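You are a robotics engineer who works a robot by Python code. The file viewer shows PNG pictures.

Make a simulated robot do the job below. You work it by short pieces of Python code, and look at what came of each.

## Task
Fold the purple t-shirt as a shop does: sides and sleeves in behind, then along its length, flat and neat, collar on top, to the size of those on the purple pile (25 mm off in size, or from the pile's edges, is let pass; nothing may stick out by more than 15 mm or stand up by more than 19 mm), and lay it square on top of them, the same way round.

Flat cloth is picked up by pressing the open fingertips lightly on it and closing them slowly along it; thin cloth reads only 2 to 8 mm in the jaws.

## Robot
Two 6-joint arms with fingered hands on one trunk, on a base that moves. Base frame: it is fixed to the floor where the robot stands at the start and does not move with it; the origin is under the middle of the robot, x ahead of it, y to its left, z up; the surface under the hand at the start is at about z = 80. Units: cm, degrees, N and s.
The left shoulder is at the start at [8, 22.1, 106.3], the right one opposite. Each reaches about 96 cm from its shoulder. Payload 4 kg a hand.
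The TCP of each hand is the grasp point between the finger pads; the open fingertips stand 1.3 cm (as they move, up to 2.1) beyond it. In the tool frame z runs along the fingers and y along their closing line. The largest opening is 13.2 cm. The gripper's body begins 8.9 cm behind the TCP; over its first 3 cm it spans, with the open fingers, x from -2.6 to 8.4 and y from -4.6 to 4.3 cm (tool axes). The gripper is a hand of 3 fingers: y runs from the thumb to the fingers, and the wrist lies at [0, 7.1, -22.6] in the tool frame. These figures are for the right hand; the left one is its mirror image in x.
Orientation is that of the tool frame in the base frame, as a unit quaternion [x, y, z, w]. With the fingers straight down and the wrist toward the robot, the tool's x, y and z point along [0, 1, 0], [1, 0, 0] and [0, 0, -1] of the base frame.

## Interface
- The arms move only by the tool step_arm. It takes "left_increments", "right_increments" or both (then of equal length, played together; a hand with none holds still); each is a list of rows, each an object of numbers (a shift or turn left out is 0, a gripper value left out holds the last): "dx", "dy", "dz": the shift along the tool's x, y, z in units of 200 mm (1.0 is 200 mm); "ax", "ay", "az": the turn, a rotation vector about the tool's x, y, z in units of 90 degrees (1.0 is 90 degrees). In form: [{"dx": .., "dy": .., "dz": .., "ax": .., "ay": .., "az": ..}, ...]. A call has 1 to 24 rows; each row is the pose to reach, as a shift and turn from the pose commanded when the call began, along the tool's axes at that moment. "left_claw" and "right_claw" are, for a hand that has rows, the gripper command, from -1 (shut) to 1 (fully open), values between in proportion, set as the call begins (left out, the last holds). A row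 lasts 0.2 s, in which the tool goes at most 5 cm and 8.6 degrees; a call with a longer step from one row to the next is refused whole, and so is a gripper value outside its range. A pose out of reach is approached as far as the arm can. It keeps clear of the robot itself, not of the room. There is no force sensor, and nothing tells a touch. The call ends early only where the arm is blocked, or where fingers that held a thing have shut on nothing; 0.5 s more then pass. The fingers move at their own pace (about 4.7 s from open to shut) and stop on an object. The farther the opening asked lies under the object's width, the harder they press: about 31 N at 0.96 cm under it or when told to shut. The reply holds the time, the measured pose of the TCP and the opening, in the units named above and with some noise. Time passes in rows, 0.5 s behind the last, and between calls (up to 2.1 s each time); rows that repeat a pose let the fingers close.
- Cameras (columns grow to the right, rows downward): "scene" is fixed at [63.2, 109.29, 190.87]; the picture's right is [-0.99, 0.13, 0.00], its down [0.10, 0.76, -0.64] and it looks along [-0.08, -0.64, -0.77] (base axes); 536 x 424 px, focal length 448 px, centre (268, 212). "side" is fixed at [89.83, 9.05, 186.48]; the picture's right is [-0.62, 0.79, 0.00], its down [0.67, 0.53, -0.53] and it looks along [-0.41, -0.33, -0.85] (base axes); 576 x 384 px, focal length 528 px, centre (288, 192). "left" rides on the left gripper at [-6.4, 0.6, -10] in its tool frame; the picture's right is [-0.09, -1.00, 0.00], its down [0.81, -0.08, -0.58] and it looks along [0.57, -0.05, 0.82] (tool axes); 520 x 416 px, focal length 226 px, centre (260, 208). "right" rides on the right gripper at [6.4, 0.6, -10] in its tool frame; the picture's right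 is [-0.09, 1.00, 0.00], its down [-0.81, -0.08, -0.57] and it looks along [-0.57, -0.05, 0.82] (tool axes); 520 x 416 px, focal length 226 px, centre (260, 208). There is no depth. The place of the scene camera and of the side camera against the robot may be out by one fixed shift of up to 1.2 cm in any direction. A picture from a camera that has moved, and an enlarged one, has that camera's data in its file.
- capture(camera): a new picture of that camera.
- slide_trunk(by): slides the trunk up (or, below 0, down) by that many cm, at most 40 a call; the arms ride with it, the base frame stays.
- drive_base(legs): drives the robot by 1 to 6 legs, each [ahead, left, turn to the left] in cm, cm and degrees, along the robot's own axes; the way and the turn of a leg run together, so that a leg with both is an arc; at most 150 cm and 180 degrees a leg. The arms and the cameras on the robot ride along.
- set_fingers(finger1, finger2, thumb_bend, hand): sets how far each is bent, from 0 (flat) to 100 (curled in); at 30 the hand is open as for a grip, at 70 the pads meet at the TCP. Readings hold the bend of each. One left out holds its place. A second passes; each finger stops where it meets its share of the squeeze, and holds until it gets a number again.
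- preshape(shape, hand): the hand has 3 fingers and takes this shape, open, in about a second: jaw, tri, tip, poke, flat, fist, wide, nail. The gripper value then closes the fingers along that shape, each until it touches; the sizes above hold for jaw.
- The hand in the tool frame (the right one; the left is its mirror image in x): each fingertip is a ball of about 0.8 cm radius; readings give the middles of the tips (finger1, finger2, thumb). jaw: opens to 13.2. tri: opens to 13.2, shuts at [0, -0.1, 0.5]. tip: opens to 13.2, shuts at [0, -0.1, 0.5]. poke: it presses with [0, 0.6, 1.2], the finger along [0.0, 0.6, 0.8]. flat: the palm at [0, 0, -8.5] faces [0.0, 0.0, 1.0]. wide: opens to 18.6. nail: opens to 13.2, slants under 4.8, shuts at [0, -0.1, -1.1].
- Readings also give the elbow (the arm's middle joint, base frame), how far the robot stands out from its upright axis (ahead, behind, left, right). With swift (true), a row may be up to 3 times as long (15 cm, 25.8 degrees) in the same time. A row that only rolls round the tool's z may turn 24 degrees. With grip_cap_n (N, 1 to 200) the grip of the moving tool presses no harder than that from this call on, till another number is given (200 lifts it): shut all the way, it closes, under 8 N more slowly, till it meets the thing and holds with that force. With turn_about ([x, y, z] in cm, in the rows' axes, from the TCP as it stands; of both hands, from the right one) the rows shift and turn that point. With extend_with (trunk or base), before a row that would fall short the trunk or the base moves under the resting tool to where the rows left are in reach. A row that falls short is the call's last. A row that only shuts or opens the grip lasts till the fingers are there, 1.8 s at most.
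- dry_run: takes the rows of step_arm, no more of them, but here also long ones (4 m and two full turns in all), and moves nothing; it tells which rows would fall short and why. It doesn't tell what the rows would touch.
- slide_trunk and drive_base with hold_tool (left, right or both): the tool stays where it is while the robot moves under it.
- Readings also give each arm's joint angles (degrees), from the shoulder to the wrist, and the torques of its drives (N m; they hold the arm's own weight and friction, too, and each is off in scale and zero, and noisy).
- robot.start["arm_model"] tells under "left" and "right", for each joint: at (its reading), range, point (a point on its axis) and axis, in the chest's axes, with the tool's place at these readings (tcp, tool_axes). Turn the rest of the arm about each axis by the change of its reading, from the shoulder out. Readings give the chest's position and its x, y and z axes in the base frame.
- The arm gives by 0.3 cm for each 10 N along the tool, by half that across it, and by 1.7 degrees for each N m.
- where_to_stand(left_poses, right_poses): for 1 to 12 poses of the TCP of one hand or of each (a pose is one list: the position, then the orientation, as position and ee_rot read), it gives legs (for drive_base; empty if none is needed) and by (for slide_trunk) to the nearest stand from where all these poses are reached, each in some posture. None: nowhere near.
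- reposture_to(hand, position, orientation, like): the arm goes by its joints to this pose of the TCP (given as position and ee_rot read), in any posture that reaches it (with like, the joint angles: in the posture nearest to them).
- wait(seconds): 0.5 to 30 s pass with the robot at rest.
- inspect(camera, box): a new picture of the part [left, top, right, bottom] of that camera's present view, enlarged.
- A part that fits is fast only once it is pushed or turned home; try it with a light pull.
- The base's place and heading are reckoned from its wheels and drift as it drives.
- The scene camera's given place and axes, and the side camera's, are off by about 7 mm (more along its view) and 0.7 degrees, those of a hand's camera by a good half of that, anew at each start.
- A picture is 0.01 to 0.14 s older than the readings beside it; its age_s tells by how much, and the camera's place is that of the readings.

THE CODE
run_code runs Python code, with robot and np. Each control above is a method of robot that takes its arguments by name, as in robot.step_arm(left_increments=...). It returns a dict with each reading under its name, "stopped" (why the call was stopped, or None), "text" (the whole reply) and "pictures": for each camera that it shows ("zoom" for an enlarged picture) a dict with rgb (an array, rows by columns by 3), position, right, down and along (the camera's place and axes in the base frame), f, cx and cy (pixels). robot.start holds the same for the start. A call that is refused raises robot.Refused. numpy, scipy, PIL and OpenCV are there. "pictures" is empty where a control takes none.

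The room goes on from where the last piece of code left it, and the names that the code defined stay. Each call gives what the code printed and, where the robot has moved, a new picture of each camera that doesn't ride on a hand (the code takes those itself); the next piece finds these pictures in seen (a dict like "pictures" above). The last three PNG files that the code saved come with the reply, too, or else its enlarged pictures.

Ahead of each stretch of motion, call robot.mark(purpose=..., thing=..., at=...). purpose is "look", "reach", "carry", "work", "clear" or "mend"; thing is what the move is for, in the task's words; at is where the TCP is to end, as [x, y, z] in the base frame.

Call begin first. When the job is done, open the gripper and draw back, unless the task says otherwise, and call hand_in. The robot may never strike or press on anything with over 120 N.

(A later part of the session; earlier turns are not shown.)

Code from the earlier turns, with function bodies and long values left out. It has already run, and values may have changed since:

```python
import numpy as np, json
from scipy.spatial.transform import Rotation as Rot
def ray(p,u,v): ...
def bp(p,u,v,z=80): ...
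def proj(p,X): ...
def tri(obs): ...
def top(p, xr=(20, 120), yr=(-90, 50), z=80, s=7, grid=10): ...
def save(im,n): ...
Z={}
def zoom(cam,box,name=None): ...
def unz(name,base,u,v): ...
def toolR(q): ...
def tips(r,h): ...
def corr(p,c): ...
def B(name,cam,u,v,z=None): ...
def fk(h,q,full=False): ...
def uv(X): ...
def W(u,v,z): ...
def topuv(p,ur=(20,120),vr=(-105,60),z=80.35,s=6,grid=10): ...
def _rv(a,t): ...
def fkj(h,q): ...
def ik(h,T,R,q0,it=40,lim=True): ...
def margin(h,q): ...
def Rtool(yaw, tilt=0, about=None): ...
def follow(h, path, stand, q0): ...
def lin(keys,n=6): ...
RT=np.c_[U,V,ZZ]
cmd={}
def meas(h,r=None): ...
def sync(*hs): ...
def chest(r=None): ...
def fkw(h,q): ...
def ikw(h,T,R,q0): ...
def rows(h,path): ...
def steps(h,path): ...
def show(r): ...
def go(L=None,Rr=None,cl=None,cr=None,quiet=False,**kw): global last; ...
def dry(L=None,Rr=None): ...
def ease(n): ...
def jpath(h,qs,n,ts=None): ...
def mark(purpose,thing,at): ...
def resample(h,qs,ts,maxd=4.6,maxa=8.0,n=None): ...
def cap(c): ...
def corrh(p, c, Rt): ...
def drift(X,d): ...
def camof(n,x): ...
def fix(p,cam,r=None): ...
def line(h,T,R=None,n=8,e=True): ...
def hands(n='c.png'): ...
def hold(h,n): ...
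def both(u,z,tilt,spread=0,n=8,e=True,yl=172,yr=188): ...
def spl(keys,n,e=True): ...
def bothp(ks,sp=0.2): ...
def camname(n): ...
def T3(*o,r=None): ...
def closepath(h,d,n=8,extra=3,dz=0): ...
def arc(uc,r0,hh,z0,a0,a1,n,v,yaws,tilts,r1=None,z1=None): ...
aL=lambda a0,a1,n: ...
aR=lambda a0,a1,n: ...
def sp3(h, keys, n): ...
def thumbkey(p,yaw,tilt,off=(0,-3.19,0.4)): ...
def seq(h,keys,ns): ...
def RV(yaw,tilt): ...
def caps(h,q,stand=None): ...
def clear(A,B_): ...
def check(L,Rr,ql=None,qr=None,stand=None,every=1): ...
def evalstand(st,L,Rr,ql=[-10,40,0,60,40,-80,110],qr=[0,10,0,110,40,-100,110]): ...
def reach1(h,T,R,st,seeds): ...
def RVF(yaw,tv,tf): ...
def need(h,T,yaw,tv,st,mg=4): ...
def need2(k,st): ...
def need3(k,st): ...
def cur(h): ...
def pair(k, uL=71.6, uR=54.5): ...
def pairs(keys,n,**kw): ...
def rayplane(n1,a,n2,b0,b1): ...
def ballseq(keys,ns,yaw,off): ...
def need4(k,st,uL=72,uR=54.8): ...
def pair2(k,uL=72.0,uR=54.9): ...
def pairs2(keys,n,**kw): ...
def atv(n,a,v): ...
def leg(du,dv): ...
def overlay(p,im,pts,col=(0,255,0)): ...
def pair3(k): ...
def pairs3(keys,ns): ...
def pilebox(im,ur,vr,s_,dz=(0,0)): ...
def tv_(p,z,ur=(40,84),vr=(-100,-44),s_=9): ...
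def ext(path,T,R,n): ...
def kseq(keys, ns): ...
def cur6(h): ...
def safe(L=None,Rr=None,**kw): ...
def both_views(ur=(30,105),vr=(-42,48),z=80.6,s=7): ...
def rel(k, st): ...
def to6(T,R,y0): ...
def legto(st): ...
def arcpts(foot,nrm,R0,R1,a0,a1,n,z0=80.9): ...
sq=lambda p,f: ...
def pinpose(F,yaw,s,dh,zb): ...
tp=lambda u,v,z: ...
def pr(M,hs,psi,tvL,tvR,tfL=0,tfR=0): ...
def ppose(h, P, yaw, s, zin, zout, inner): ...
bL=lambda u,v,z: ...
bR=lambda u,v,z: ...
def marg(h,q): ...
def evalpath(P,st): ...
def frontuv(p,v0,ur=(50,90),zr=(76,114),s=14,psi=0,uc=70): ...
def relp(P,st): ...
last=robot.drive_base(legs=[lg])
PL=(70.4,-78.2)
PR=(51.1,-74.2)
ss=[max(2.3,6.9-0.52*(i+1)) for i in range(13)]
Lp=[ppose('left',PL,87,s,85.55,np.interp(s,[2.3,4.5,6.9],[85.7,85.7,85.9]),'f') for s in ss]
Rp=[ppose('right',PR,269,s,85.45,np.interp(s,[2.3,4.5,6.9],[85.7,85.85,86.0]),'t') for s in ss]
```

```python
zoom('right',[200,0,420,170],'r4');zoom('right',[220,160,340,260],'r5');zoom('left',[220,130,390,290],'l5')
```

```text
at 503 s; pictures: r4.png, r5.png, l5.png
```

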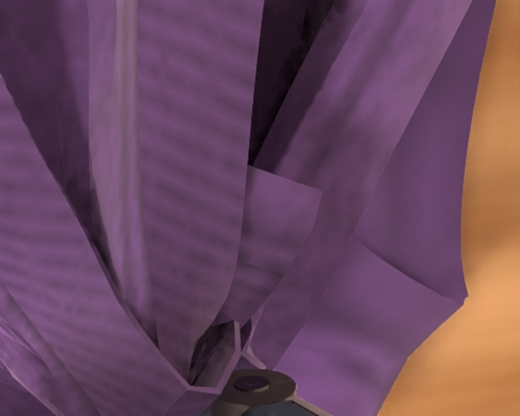

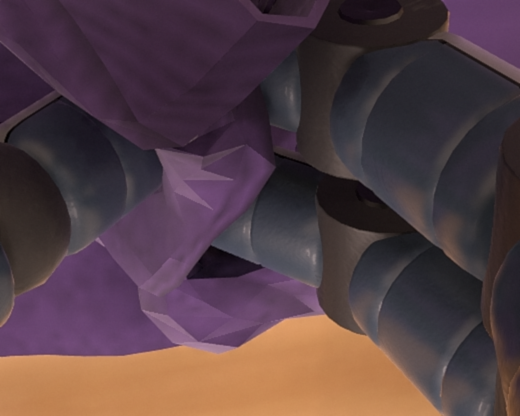

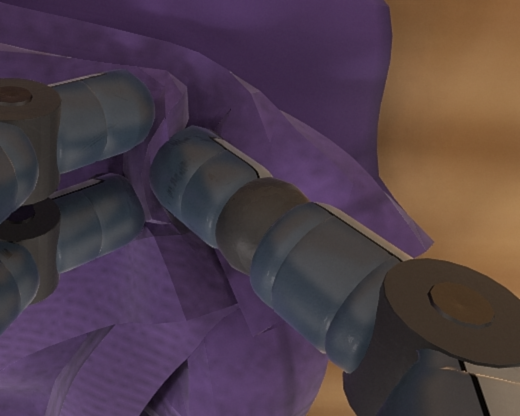

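```python
mark('work','purple t-shirt, draw the top half over the hem',(69.9,-82.3,87))
TL,RL=cmd['left'];TR,RR=cmd['right']
dl=np.array([-0.45,-3.0,0]);dr=np.array([-1.2,-2.9,0])
fr=[0.0,0.1,0.3,0.5,0.7,0.88,1.0];zz=[0.5,0.8,0.9,0.9,0.9,0.9,0.9]
Lp=[(TL+dl*f+np.array([0,0,z]),RL) for f,z in zip(fr,zz)];Rp=[(TR+dr*f+np.array([0,0,z]),RR) for f,z in zip(fr,zz)]
r=safe(L=Lp,Rr=Rp)
H=hands()
zoom('scene',[222,5,312,75],'sc4');zoom('side',[45,35,225,175],'sd3')
```

```text
t 505.9 stopped None chest [ 27.1 -54.2 156.1] [12.22, -58.76, -41.0]
left [ 69.95 -82.31  86.88] err [ 0.05 -0.03 -0.09] 0.2 gap 0.0 bend [70.0, 70.0, 70.0] tips [[-1.19, 0.76, 0.61], [1.18, 0.71, 0.53], [-0.01, -0.89, 0.46]] 
   q [-28.2, 14.2, 0.0, 62.9, 33.5, -47.9, 125.2] tq [0.85, 14.54, 0.08, 6.37, 0.39, 0.46, -0.08]
right [ 49.9  -78.23  86.89] err [ 0.02 -0.   -0.04] 0.3 gap 0.0 bend [71.0, 70.0, 72.0] tips [[1.12, 0.6, 0.66], [-1.15, 0.78, 0.47], [0.0, -0.69, 0.31]] 
   q [-16.4, -17.4, 0.0, 98.7, 31.1, -86.9, 77.8] tq [0.77, 1.02, -0.48, 5.09, 0.06, -0.35, 0.11]
at 506 s; pictures: scene, side, c.png, sc4.png, sd3.png
```

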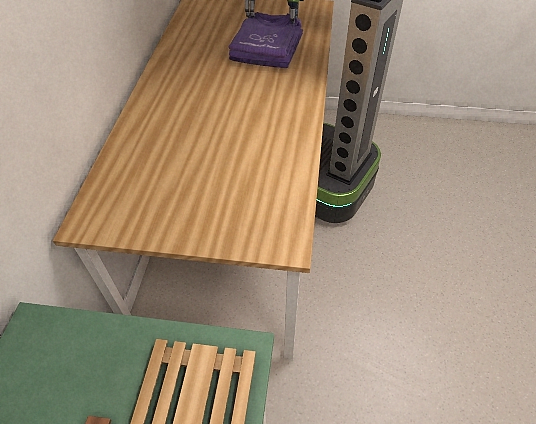

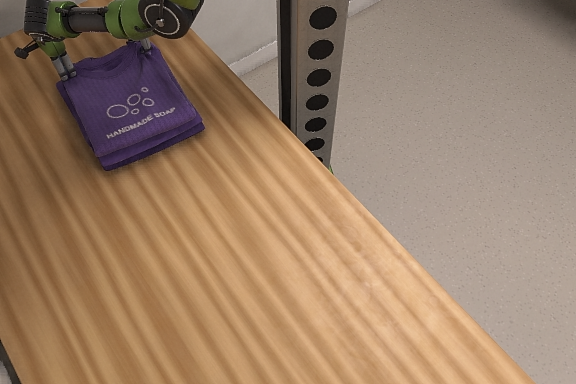

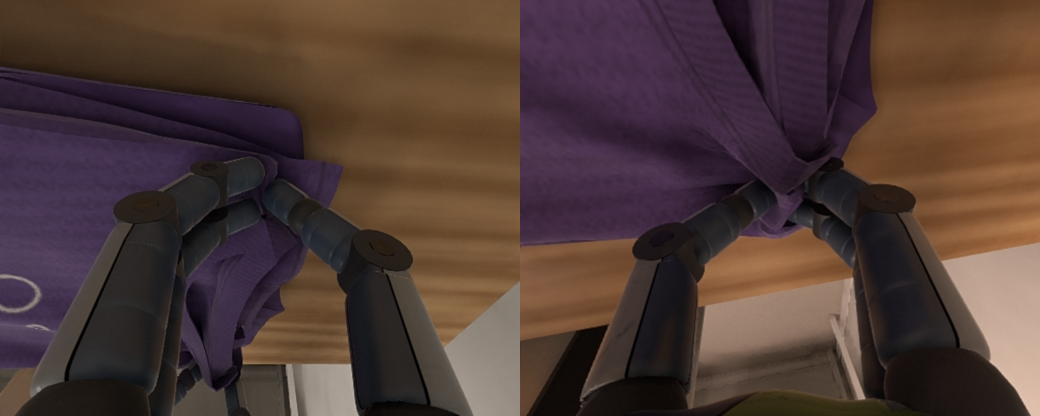

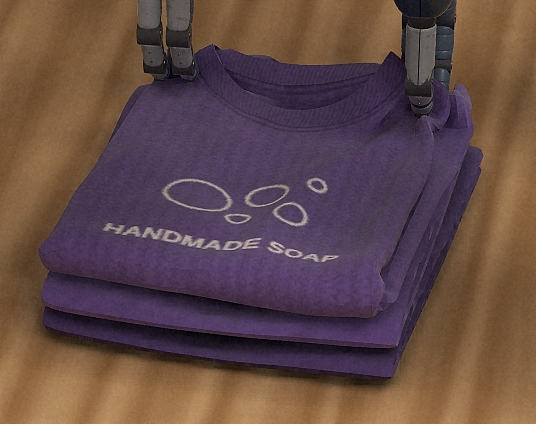

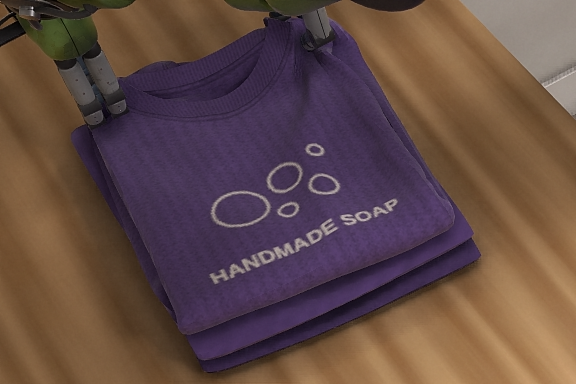

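```python
print('far fold',T3(('sc4',40,255),('sd3',178,330)),'near fold',T3(('sc4',381,312),('sd3',452,226)))
print('H',T3(('sc4',106,229),('sd3',213,278)),'P',T3(('sc4',335,257),('sd3',394,205)))
print('big circ',T3(('sc4',198,194),('sd3',240,209)),'small',T3(('sc4',317,185),('sd3',315,149)))
a=tv_(fix(H['left'],'left'),85.3,ur=(42,82),vr=(-92,-62),s_=15);b=tv_(fix(H['right'],'right'),85.5,ur=(42,82),vr=(-92,-62),s_=15)
save(np.hstack([a,b]),'t.png')
zoom('right',[200,130,360,260],'r5');zoom('scene',[280,12,310,36],'sc6')
```

```text
far fold (array([ 77.01, -54.02,  85.95]), array([0.05, 0.05])) near fold (array([ 51.56, -50.44,  85.1 ]), array([0.3, 0.3]))
H (array([ 72.25, -56.05,  87.24]), array([0.07, 0.07])) P (array([ 55.23, -53.86,  87.25]), array([0.18, 0.18]))
big circ (array([ 66.49, -62.16,  86.82]), array([0.1, 0.1])) small (array([ 57.68, -64.09,  87.08]), array([0.01, 0.01]))
at 506 s; pictures: t.png, r5.png, sc6.png
```

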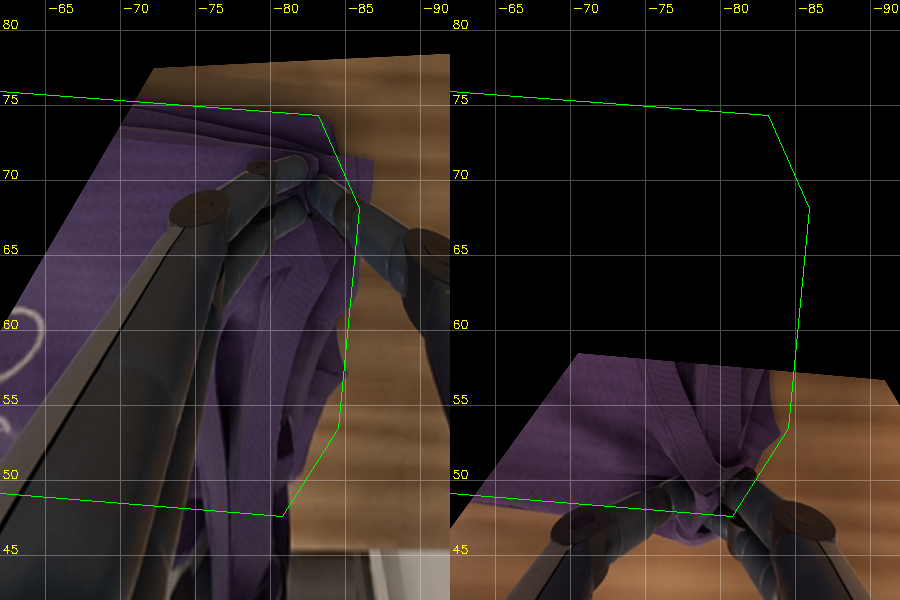

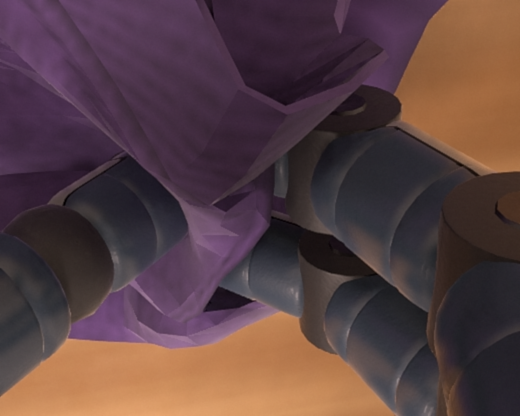

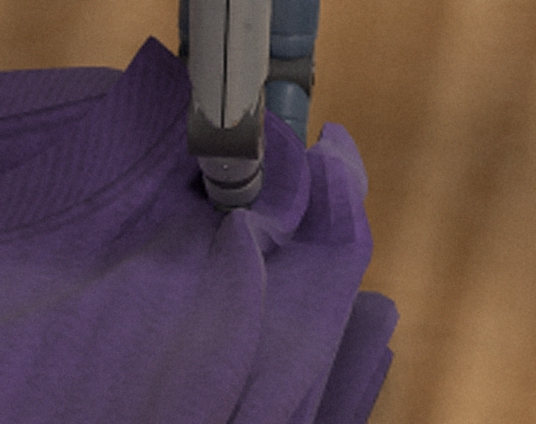

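```python
mark('work','purple t-shirt, lift the shoulders off the hem',(69.9,-81.5,90))
TL,RL=cmd['left'];TR,RR=cmd['right']
d=np.array([0,0.9,3.2])
r=safe(L=line('left',TL+d,RL,4),Rr=line('right',TR+d,RR,4))
H=hands()
zoom('scene',[222,5,312,75],'sc4');zoom('side',[45,35,225,175],'sd3')
```

```text
t 507.2 stopped None chest [ 27.1 -54.2 156.1] [12.22, -58.76, -41.0]
left [ 69.93 -81.42  90.04] err [ 0.04 -0.03 -0.13] 0.1 gap 0.0 bend [70.0, 70.0, 70.0] tips [[-1.19, 0.76, 0.61], [1.18, 0.71, 0.53], [0.0, -0.76, 0.57]] 
   q [-27.5, 11.3, 0.0, 72.4, 31.0, -53.7, 129.0] tq [1.06, 13.31, 0.17, 6.67, 0.21, 0.36, 0.12]
right [ 49.82 -77.38  90.06] err [-0.06 -0.06 -0.07] 0.3 gap 0.0 bend [70.0, 70.0, 72.0] tips [[1.21, 0.72, 0.54], [-1.19, 0.84, 0.37], [0.0, -0.69, 0.31]] 
   q [-18.3, -18.7, 0.0, 105.1, 31.2, -90.3, 82.0] tq [-0.17, 0.78, -0.17, 5.55, 0.29, -0.39, 0.22]
at 507 s; pictures: scene, side, c.png, sc4.png, sd3.png
```

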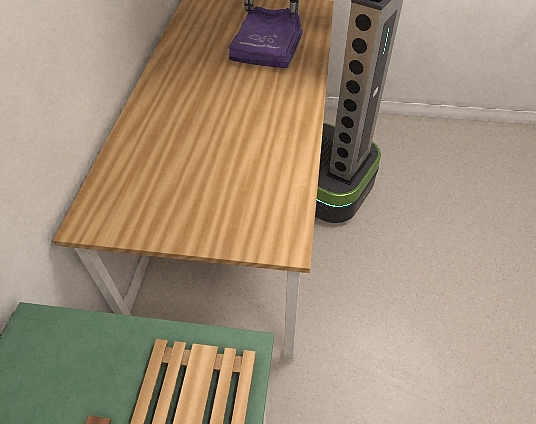

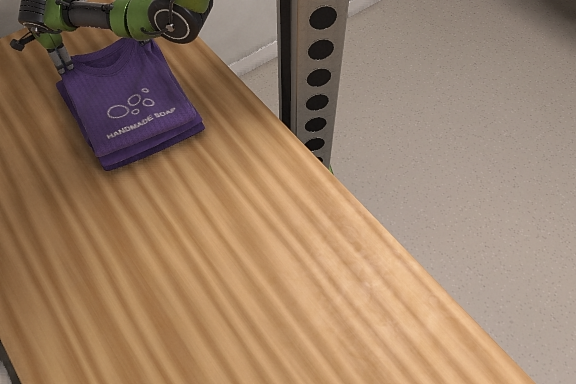

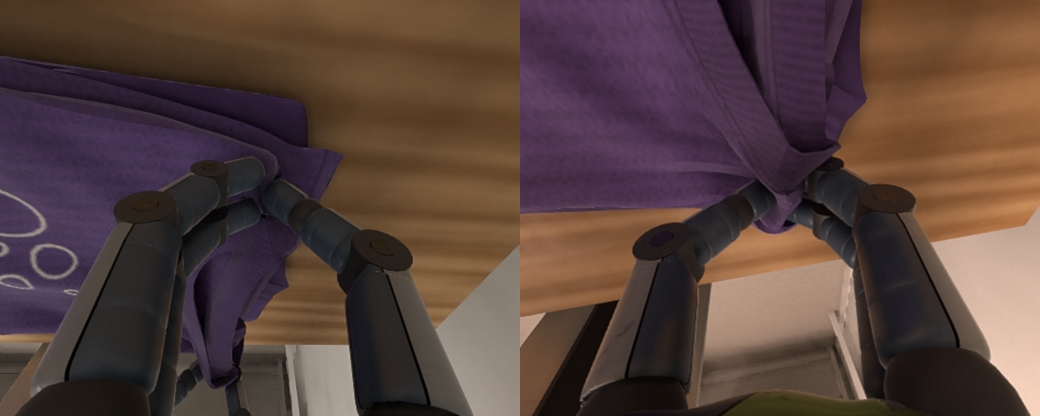

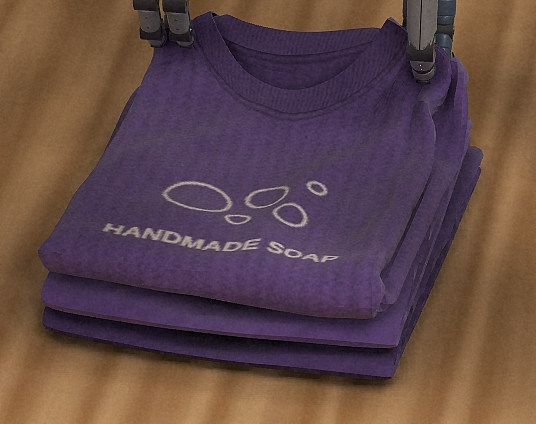

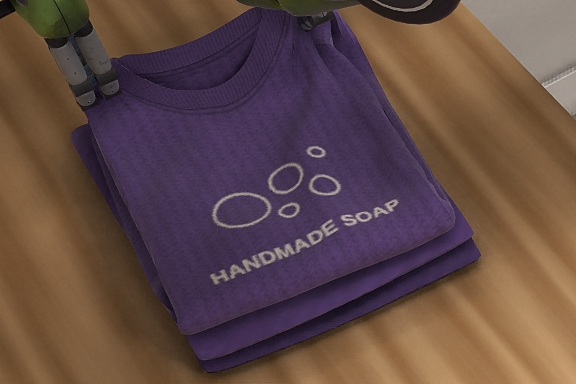

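```python
pl=fix(H['left'],'left')
print(proj(pl,RT@np.array([71.4,-86.8,85.2])))
zoom('left',[170,80,380,250],'l3');zoom('left',[170,200,340,400],'l4');zoom('scene',[275,5,315,50],'sc6')
```

```text
[340.34984024 145.07084108]
at 507 s; pictures: l3.png, l4.png, sc6.png
```

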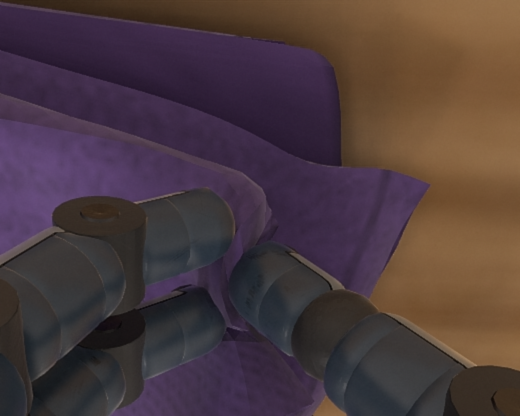

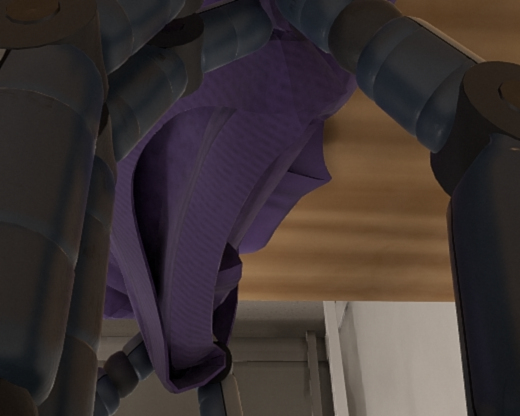

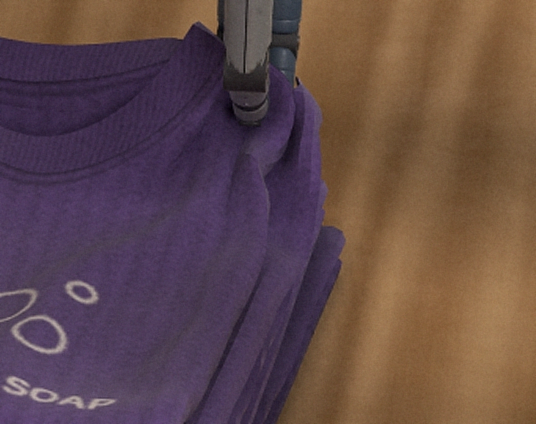

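```python
zoom('scene',[224,34,264,66],'sc6');zoom('side',[85,125,145,175],'sd5');zoom('scene',[262,34,302,70],'sc7')
```

```text
at 507 s; pictures: sc6.png, sd5.png, sc7.png
```

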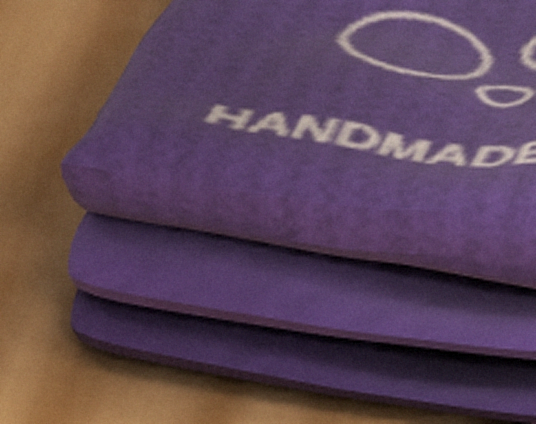

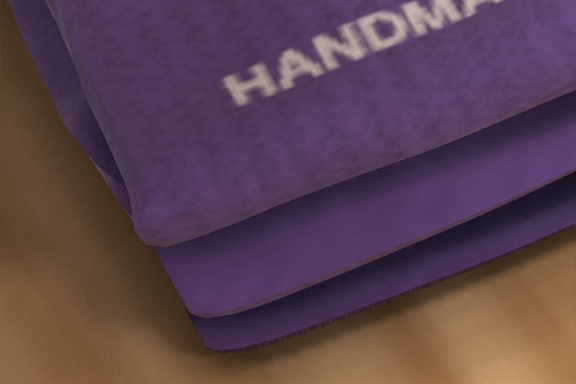

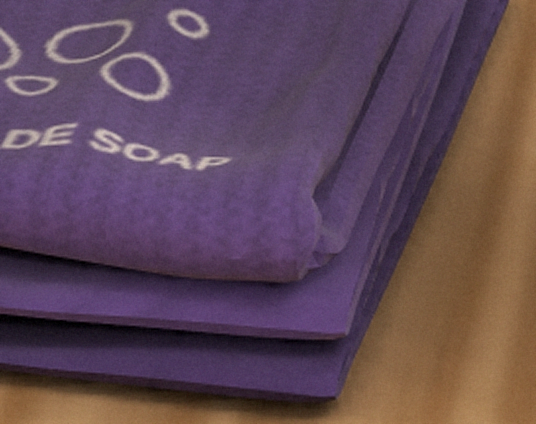

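```python
print('pile far corner',T3(('sc6',76,286),('sd5',197,315)))
zoom('side',[130,90,215,150],'sd6')
def sil(name,p0,p1,u):
    p=fix(Z[name],camname(name));o,d0=ray(p,*p0);_,d1=ray(p,*p1);n=RT.T@np.cross(d0,d1);o=RT.T@o
    # line in the plane u=const: n1*v+n2*z=c
    c=n@o-n[0]*u;k=np.hypot(n[1],n[2]);a=np.array([n[1],n[2],c])/k
    return a if a[0]>0 else -a
for u,a0,a1,b0,b1 in [(73,(110,216),(250,240),(190,236),(330,186)),(66,(300,250),(500,282),(400,160),(560,97))]:
    A=sil('sc6',a0,a1,u);B=sil('sd5',b0,b1,u)
    print(u,'lines meet',np.linalg.solve([A[:2],B[:2]],[A[2],B[2]]).round(2),A[:2].round(2),B[:2].round(2))
    for r_ in (1.0,1.5,2.0):
        c=np.linalg.solve([A[:2],B[:2]],[A[2]-r_,B[2]-r_]);print('  r',r_,'centre',c.round(2),'apex',(c[0]+r_).round(2),'pile edge',round(np.interp(u,[50.06,76.63],[-49.84,-52.19]),2))
```

```text
pile far corner (array([ 76.61, -52.57,  82.8 ]), array([0.04, 0.04]))
73 lines meet [-53.23  84.8 ] [ 0.54 -0.84] [ 0.76 -0.65]
  r 1.0 centre [-53.89  85.56] apex -52.89 pile edge -51.87
  r 1.5 centre [-54.23  85.94] apex -52.73 pile edge -51.87
  r 2.0 centre [-54.56  86.32] apex -52.56 pile edge -51.87
66 lines meet [-51.96  84.77] [ 0.54 -0.84] [ 0.77 -0.64]
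  r 1.0 centre [-52.63  85.53] apex -51.63 pile edge -51.25
  r 1.5 centre [-52.96  85.91] apex -51.46 pile edge -51.25
  r 2.0 centre [-53.3   86.29] apex -51.3 pile edge -51.25
at 507 s; pictures: sd6.png
```

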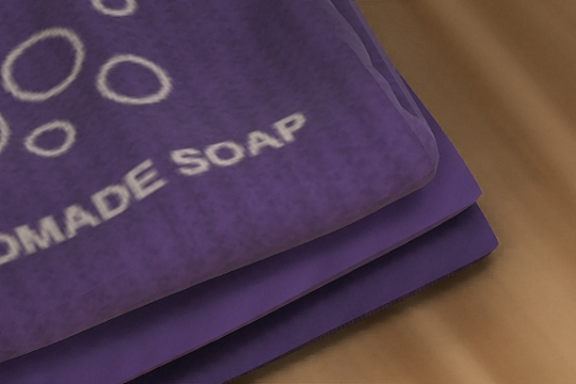

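```python
mark('mend','purple t-shirt, free the hem from the right pinch',(49.9,-79.5,87))
TL,RL=cmd['left'];TR,RR=cmd['right']
r=safe(L=line('left',TL+np.array([0,-1.0,-2.6]),RL,4),Rr=line('right',TR+np.array([0,-1.0,-3.3]),RR,4),quiet=True)
TR,RR=cmd['right']
r=safe(Rr=[(TR+np.array([0,-dv,0]),RR) for dv in (0.7,1.4,1.8,1.8)],cr=-0.25)
H=hands()
zoom('right',[160,80,380,260],'r3');zoom('left',[160,290,300,400],'l4')
```

```text
t 510.2 stopped None chest [ 27.1 -54.2 156.1] [12.22, -58.76, -41.0]
left [ 69.92 -82.44  87.47] err [ 0.02 -0.05 -0.1 ] 0.2 gap 0.0 bend [70.0, 70.0, 70.0] tips [[-1.19, 0.76, 0.61], [1.18, 0.71, 0.53], [0.0, -0.76, 0.57]] 
   q [-28.3, 14.0, 0.0, 64.3, 32.9, -48.8, 126.2] tq [-0.26, 14.14, 0.14, 6.51, 0.38, 0.35, 0.06]
right [ 49.88 -80.2   86.83] err [ 0.   -0.07  0.  ] 0.3 gap 5.25 bend [55.0, 55.0, 53.0] tips [[1.18, 3.36, 0.48], [-1.25, 3.3, 0.58], [-0.02, -3.61, 0.46]] 
   q [-12.2, -16.8, 0.0, 98.2, 30.6, -89.1, 74.3] tq [0.35, 1.83, 0.04, 4.67, 0.41, -0.19, 0.17]
at 511 s; pictures: scene, side, c.png, r3.png, l4.png
```

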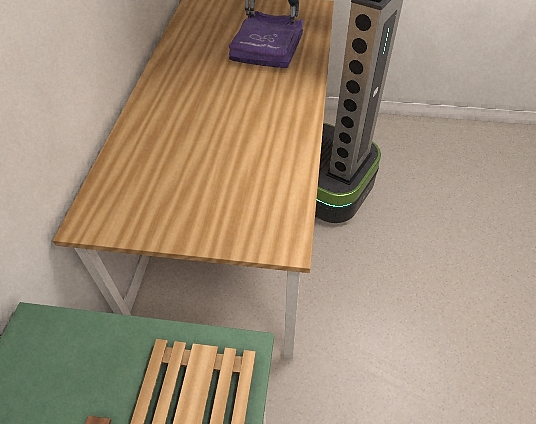

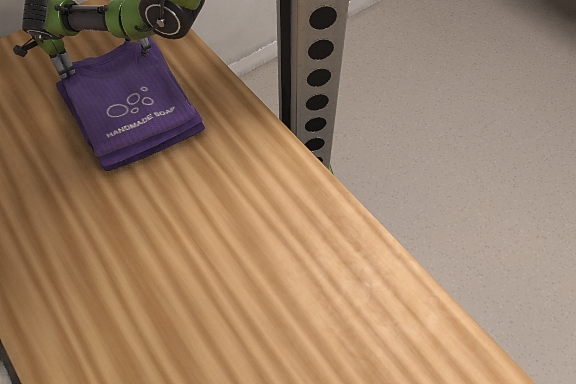

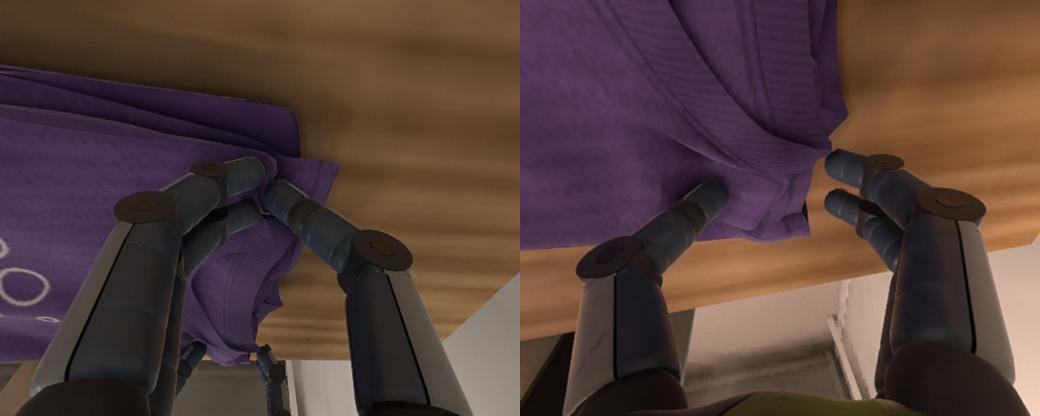

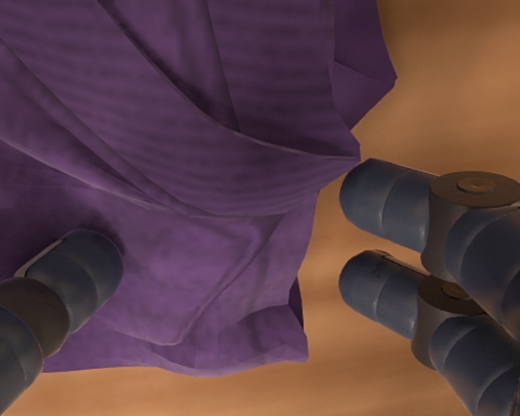

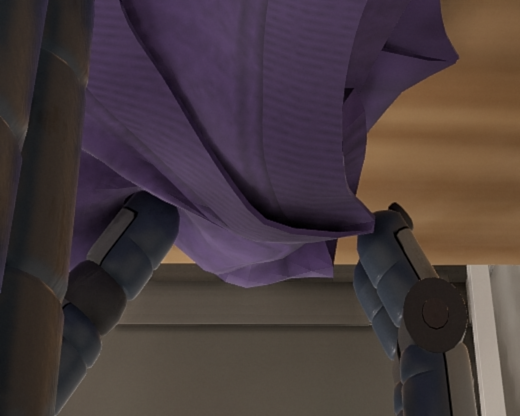

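```python
print('hem corner',T3(('r3',307,361),('l4',333,276)))
print('shoulder corner',T3(('r3',183,343),('l4',220,278)))
print('tip',T3(('r3',360,156),('l4',374,229)))
print('collar base',T3(('r3',283,210),('l4',300,240)))
print('pile near tip',T3(('r3',397,78),('l4',458,59)))
print('hem bump',T3(('r3',215,376),('l4',245,287)))
zoom('scene',[275,8,315,45],'sc6');zoom('right',[220,150,330,250],'r5')
a=tv_(fix(H['left'],'left'),85.5,ur=(42,82),vr=(-92,-62),s_=15);b=tv_(fix(H['right'],'right'),85.8,ur=(42,82),vr=(-92,-62),s_=15)
save(np.hstack([a,b]),'t.png')
```

```text
hem corner (array([ 45.63, -82.2 ,  85.89]), array([0.1, 0.1]))
shoulder corner (array([ 47.87, -78.84,  86.81]), array([0.08, 0.08]))
tip (array([ 52.14, -83.17,  87.22]), array([0.11, 0.11]))
collar base (array([ 51.26, -81.36,  87.19]), array([0.06, 0.06]))
pile near tip (array([ 52.27, -85.9 ,  82.4 ]), array([0.12, 0.12]))
hem bump (array([ 46.23, -79.47,  86.44]), array([0.08, 0.08]))
at 514 s; pictures: sc6.png, r5.png, t.png
```

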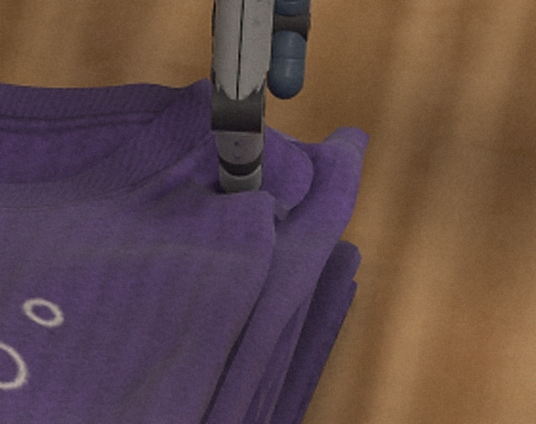

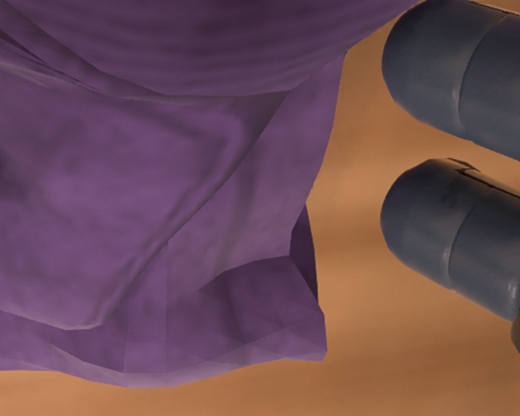

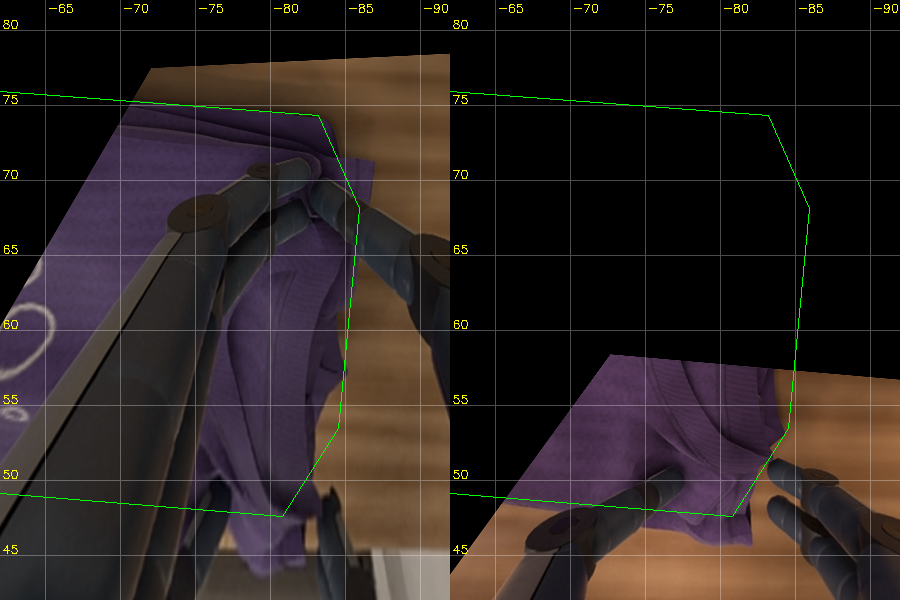

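```python
mark('reach','purple t-shirt, near shoulder seam',(50.3,-80.6,86.8))
PR=(50.7,-77.0)
tr=ppose('right',PR,265,6.9,85.55,87.3,'t')
TR,RR=cmd['right']
mid=((TR+tr[0])/2+np.array([0,0,0.7]),Rot.from_matrix([RR,tr[1]]).mean().as_matrix())
R0=[mid,(tr[0]+np.array([0,0,0.3]),tr[1]),tr]
r=safe(Rr=R0)
H=hands()
zoom('right',[160,80,380,260],'r3');zoom('left',[160,290,300,400],'l4')
```

```text
t 515.0 stopped None chest [ 27.1 -54.2 156.1] [12.22, -58.76, -41.0]
left [ 69.91 -82.43  87.48] err [ 0.01 -0.04 -0.09] 0.2 gap 0.0 bend [70.0, 70.0, 70.0] tips [[-1.19, 0.76, 0.61], [1.18, 0.71, 0.53], [-0.04, -0.92, 0.5]] 
   q [-28.3, 14.0, 0.0, 64.2, 32.9, -48.8, 126.2] tq [0.36, 14.57, 0.16, 6.61, 0.42, 0.51, -0.02]
right [ 50.42 -80.26  86.91] err [ 0.   -0.01  0.04] 0.2 gap 4.97 bend [55.0, 55.0, 55.0] tips [[1.18, 3.36, 0.48], [-1.25, 3.3, 0.58], [-0.04, -3.27, 0.38]] 
   q [-18.4, -16.7, 0.0, 98.7, 24.7, -83.9, 83.9] tq [0.23, 2.82, -0.23, 4.8, 0.09, 0.37, -0.04]
at 516 s; pictures: scene, side, c.png, r3.png, l4.png
```

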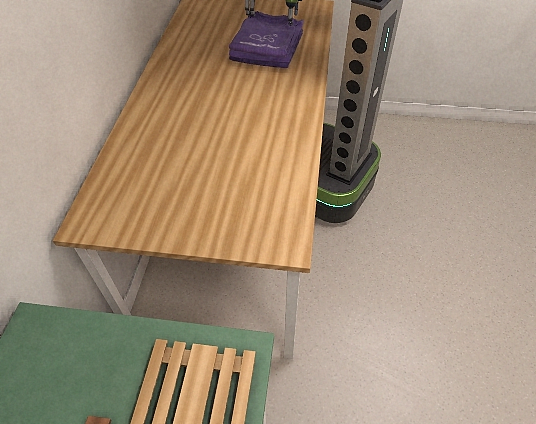

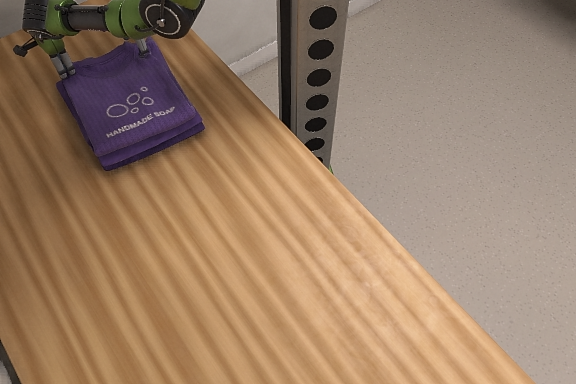

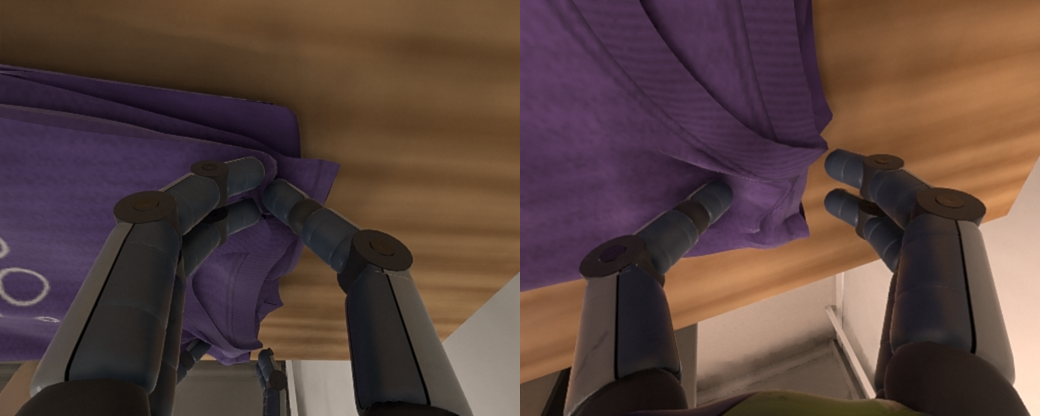

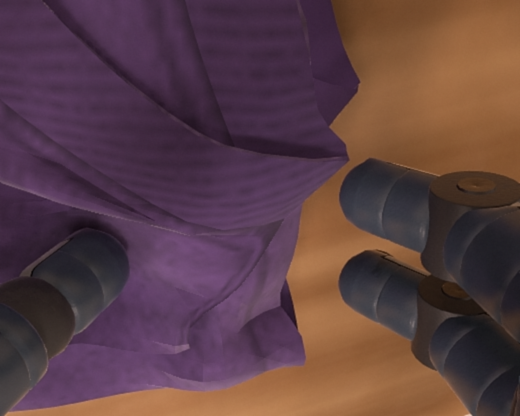

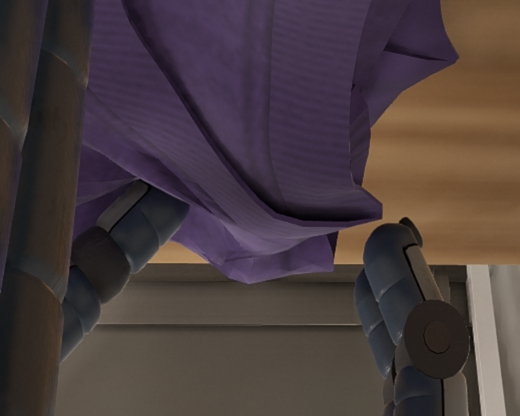

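```python
print('hem corner',T3(('r3',304,364),('l4',333,270)))
print('shoulder corner',T3(('r3',188,349),('l4',224,272)))
print('tip',T3(('r3',346,159),('l4',382,218)))
print('collar base',T3(('r3',282,222),('l4',315,234)))
print('hem edge mid',T3(('r3',283,285),('l4',337,233)))
T,R=cmd['right'];print([np.round(T+R@np.array(x),2) for x in last['right_fingertips']] if 'right_fingertips' in last else [k for k in last if 'right' in k])
```

```text
hem corner (array([ 45.3 , -82.19,  85.59]), array([0.12, 0.12]))
shoulder corner (array([ 48.34, -78.94,  86.82]), array([0.13, 0.13]))
tip (array([ 52.18, -83.37,  86.95]), array([0.15, 0.15]))
collar base (array([ 51.18, -81.67,  86.98]), array([0.06, 0.06]))
hem edge mid (array([ 48.51, -82.06,  85.75]), array([0.32, 0.32]))
[array([ 51.3 , -83.71,  87.31]), array([ 48.88, -83.47,  87.2 ]), array([ 50.64, -77.21,  85.63])]
at 516 s; pictures: none, as the robot has not moved
```

```python
mark('work','purple t-shirt, pinch the near shoulder',(50.6,-78.2,86.4))
ss=[max(2.2,6.7-0.52*(i+1)) for i in range(12)]
Rp=[ppose('right',PR,265,s,85.5,np.interp(s,[2.2,4.5,6.3],[86.35,86.75,86.95]),'t') for s in ss]
check(hold('left',len(Rp)),Rp,every=4)
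r=safe(Rr=Rp,cr=-1)
H=hands()
zoom('right',[160,80,380,260],'r3');zoom('left',[160,290,300,400],'l4')
```

```text
[ 69.9 -82.4  87.6] [-28.  14.  64.  33. -49. 126.] 0.0 [-18. -16.  98.  26. -84.  84.] 0.0 clr 6.6 elb [ 51. -48. 121.] [ 17. -76. 119.]
[ 69.9 -82.4  87.6] [-28.  14.  64.  33. -49. 126.] 0.0 [-24. -16.  98.  22. -81.  89.] 0.0 clr 6.9 elb [ 51. -48. 121.] [ 17. -77. 119.]
[ 69.9 -82.4  87.6] [-28.  14.  64.  33. -49. 126.] 0.0 [-33. -15.  96.  14. -78.  99.] 0.0 clr 4.6 elb [ 51. -48. 121.] [ 18. -78. 119.]
[ 69.9 -82.4  87.6] [-28.  14.  64.  33. -49. 126.] 0.0 [-33. -15.  96.  14. -78.  99.] 0.0 clr 4.6 elb [ 51. -48. 121.] [ 18. -78. 119.]
t 519.1 stopped None chest [ 27.1 -54.2 156.1] [12.22, -58.76, -41.0]
left [ 69.92 -82.44  87.48] err [ 0.02 -0.05 -0.09] 0.2 gap 0.0 bend [70.0, 70.0, 70.0] tips [[-1.19, 0.76, 0.61], [1.18, 0.71, 0.53], [0.0, -0.84, 0.46]] 
   q [-28.3, 14.0, 0.0, 64.2, 32.9, -48.8, 126.2] tq [0.23, 14.04, -0.1, 6.94, 0.36, 0.49, 0.07]
right [ 50.63 -77.94  86.44] err [ 0.   -0.08  0.08] 0.1 gap 0.0 bend [69.0, 70.0, 70.0] tips [[1.17, 0.97, 0.61], [-1.16, 0.77, 0.57], [0.08, -0.79, 0.37]] 
   q [-32.4, -15.8, 0.0, 96.8, 14.5, -78.4, 98.4] tq [-0.17, 1.43, 0.15, 3.87, 0.35, 0.2, 0.12]
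at 520 s; pictures: scene, side, c.png, r3.png, l4.png
```

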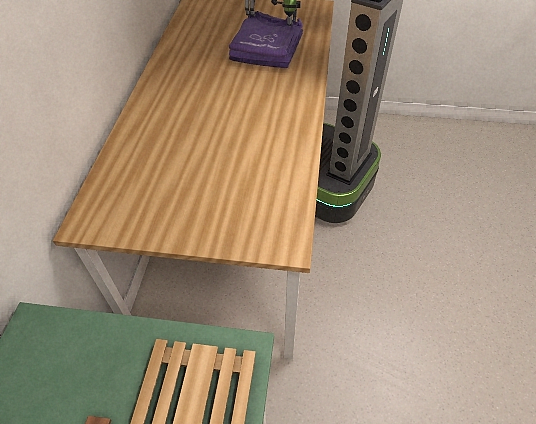

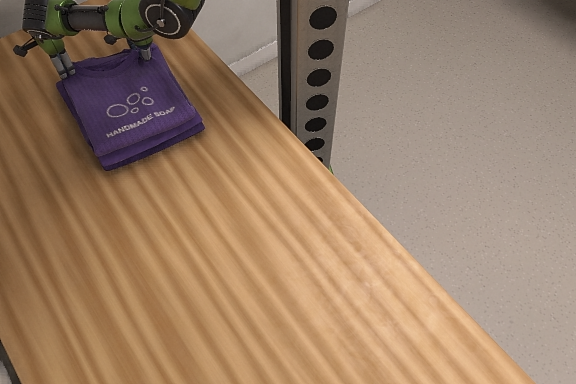

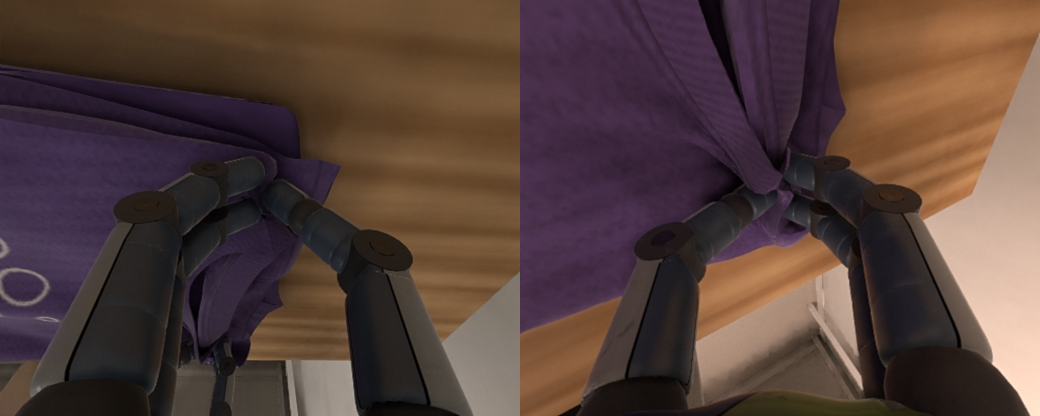

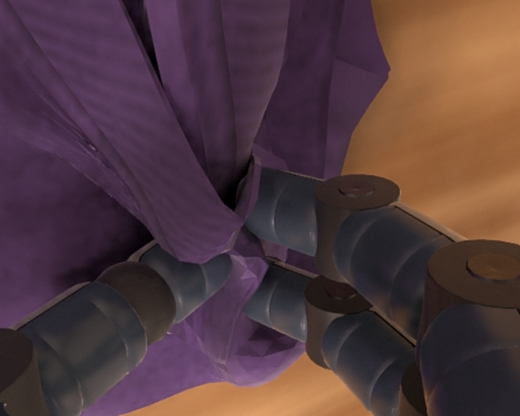

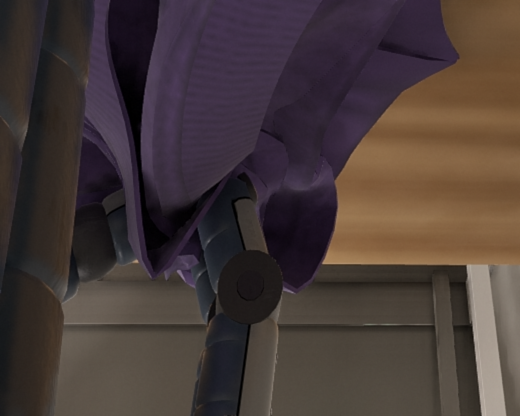

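```python
mark('work','purple t-shirt, draw the near shoulder over the hem',(50.4,-80.2,88.5))
TL,RL=cmd['left'];TR,RR=cmd['right'];b=cur6('right');print(np.round(b,1))
Rp=kseq([b,(b[0],b[1]+0.1,b[2]+1.4,b[3],b[4]-5,b[5]),(b[0]-0.1,b[1]-0.6,b[2]+2.4,b[3],b[4]-12,b[5]),(b[0]-0.2,b[1]-2.1,b[2]+2.3,b[3],b[4]-20,b[5])],[2,2,4])
Lp=line('left',TL+np.array([0,-0.1,1.2]),RL,8)
check(Lp,Rp,every=4)
r=safe(L=Lp,Rr=Rp)
H=hands()
zoom('scene',[222,5,312,75],'sc4');zoom('side',[45,35,225,175],'sd3')
```

```text
[ 50.6 -77.9  86.4 264.5  25.5  -2.4]
[ 69.9 -82.4  87.7] [-28.  14.  64.  33. -49. 126.] 0.0 [-31. -16.  98.  17. -80.  97.] 0.0 clr 4.8 elb [ 51. -48. 121.] [ 18. -78. 119.]
[ 69.9 -82.5  88.4] [-28.  14.  66.  33. -50. 127.] 0.0 [-18. -16. 101.  29. -88.  85.] 0.0 clr 6.4 elb [ 51. -48. 121.] [ 17. -76. 119.]
[ 69.9 -82.5  88.8] [-28.  14.  67.  32. -51. 127.] 0.0 [-11. -15. 100.  33. -92.  80.] 0.0 clr 6.0 elb [ 51. -48. 121.] [ 18. -76. 119.]
t 522.7 stopped None chest [ 27.1 -54.2 156.1] [12.22, -58.76, -41.0]
left [ 69.92 -82.52  88.67] err [ 0.03 -0.03 -0.1 ] 0.2 gap 0.0 bend [70.0, 70.0, 70.0] tips [[-1.19, 0.76, 0.61], [1.18, 0.71, 0.53], [0.0, -0.84, 0.46]] 
   q [-28.4, 13.4, 0.0, 67.1, 31.8, -50.7, 127.8] tq [1.03, 14.01, 0.15, 6.41, 0.38, 0.33, -0.04]
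right [ 50.39 -80.    88.59] err [-0.03 -0.04 -0.07] 0.3 gap 0.0 bend [70.0, 70.0, 70.0] tips [[1.22, 0.79, 0.6], [-1.16, 0.77, 0.57], [0.08, -0.79, 0.37]] 
   q [-10.4, -15.4, 0.0, 99.7, 33.6, -92.6, 79.4] tq [1.13, 2.17, -0.23, 4.54, 0.08, -0.36, 0.19]
at 523 s; pictures: scene, side, c.png, sc4.png, sd3.png
```

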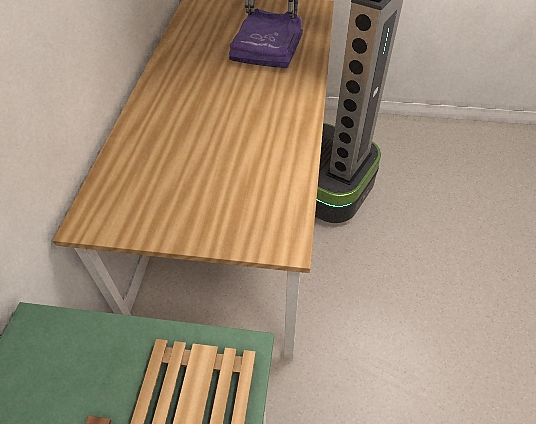

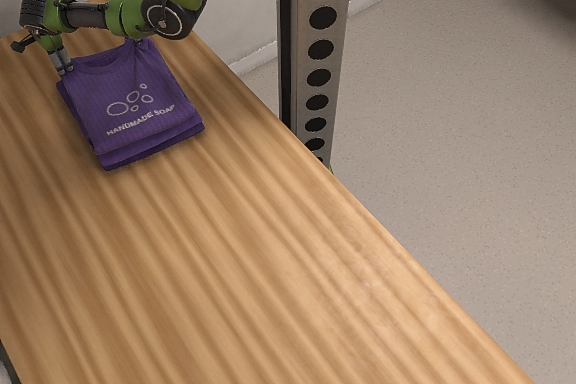

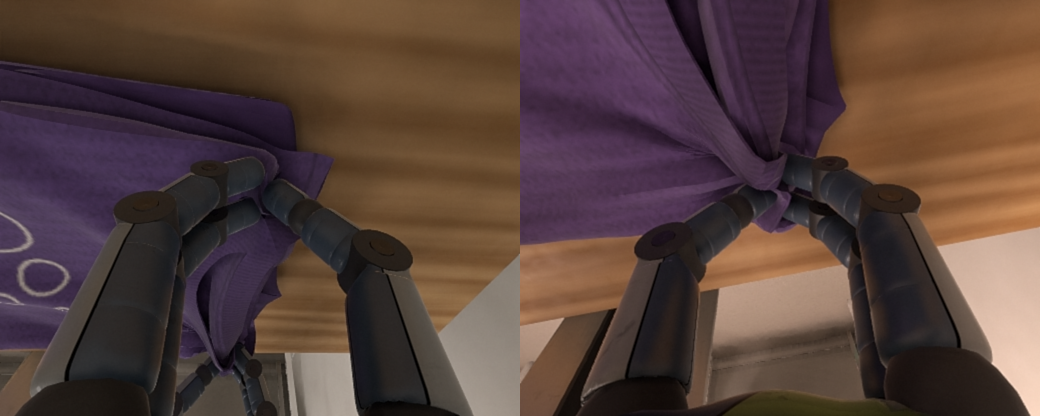

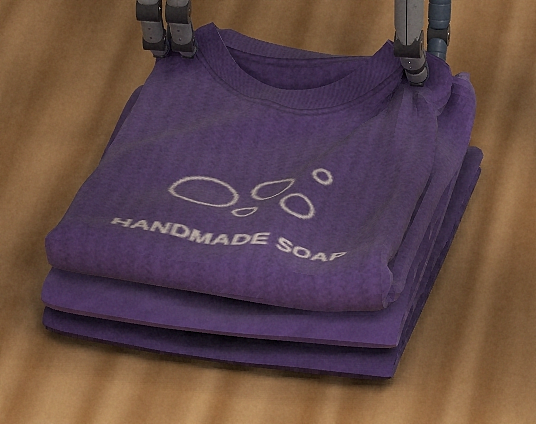

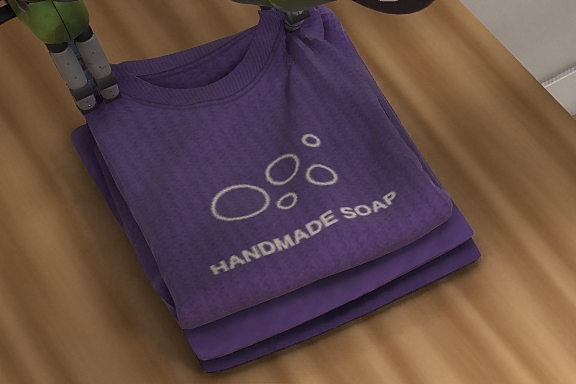

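```python
print('H',T3(('sc4',114,222),('sd3',213,269)),'P',T3(('sc4',342,255),('sd3',393,197)), 'E',T3(('sc4',262,239),('sd3',330,222)))
print('big circ',T3(('sc4',203,192),('sd3',239,202)),'small',T3(('sc4',322,176),('sd3',311,140)))
print('far fold',T3(('sc4',46,240),('sd3',176,312)),'near fold',T3(('sc4',385,305),('sd3',452,218)))
def foldpos(cases,n1='sc4',n2='sd3'):
    for u,a0,a1,b0,b1 in cases:
        A=sil(n1,a0,a1,u);B=sil(n2,b0,b1,u);out=[]
        for r_ in (1.0,1.5,2.0):
            c=np.linalg.solve([A[:2],B[:2]],[A[2]-r_,B[2]-r_]);out.append((r_,c.round(1),round(c[0]+r_,1)))
        print(u,out,'pile edge',round(np.interp(u,[50.06,76.63],[-49.84,-52.4]),2))
zoom('scene',[224,34,302,70],'sc6');zoom('side',[85,95,205,175],'sd5');zoom('right',[160,60,380,260],'r3')
```

```text
H (array([ 71.8 , -56.85,  87.36]), array([0.06, 0.06])) P (array([ 54.78, -54.99,  86.85]), array([0.09, 0.09])) E (array([ 60.81, -55.59,  87.29]), array([0.19, 0.19]))
big circ (array([ 66.19, -63.14,  86.51]), array([0., 0.])) small (array([ 57.44, -65.2 ,  87.19]), array([0.01, 0.01]))
far fold (array([ 76.51, -55.02,  86.74]), array([0.16, 0.16])) near fold (array([ 51.26, -50.86,  85.48]), array([0.22, 0.22]))
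at 523 s; pictures: sc6.png, sd5.png, r3.png
```

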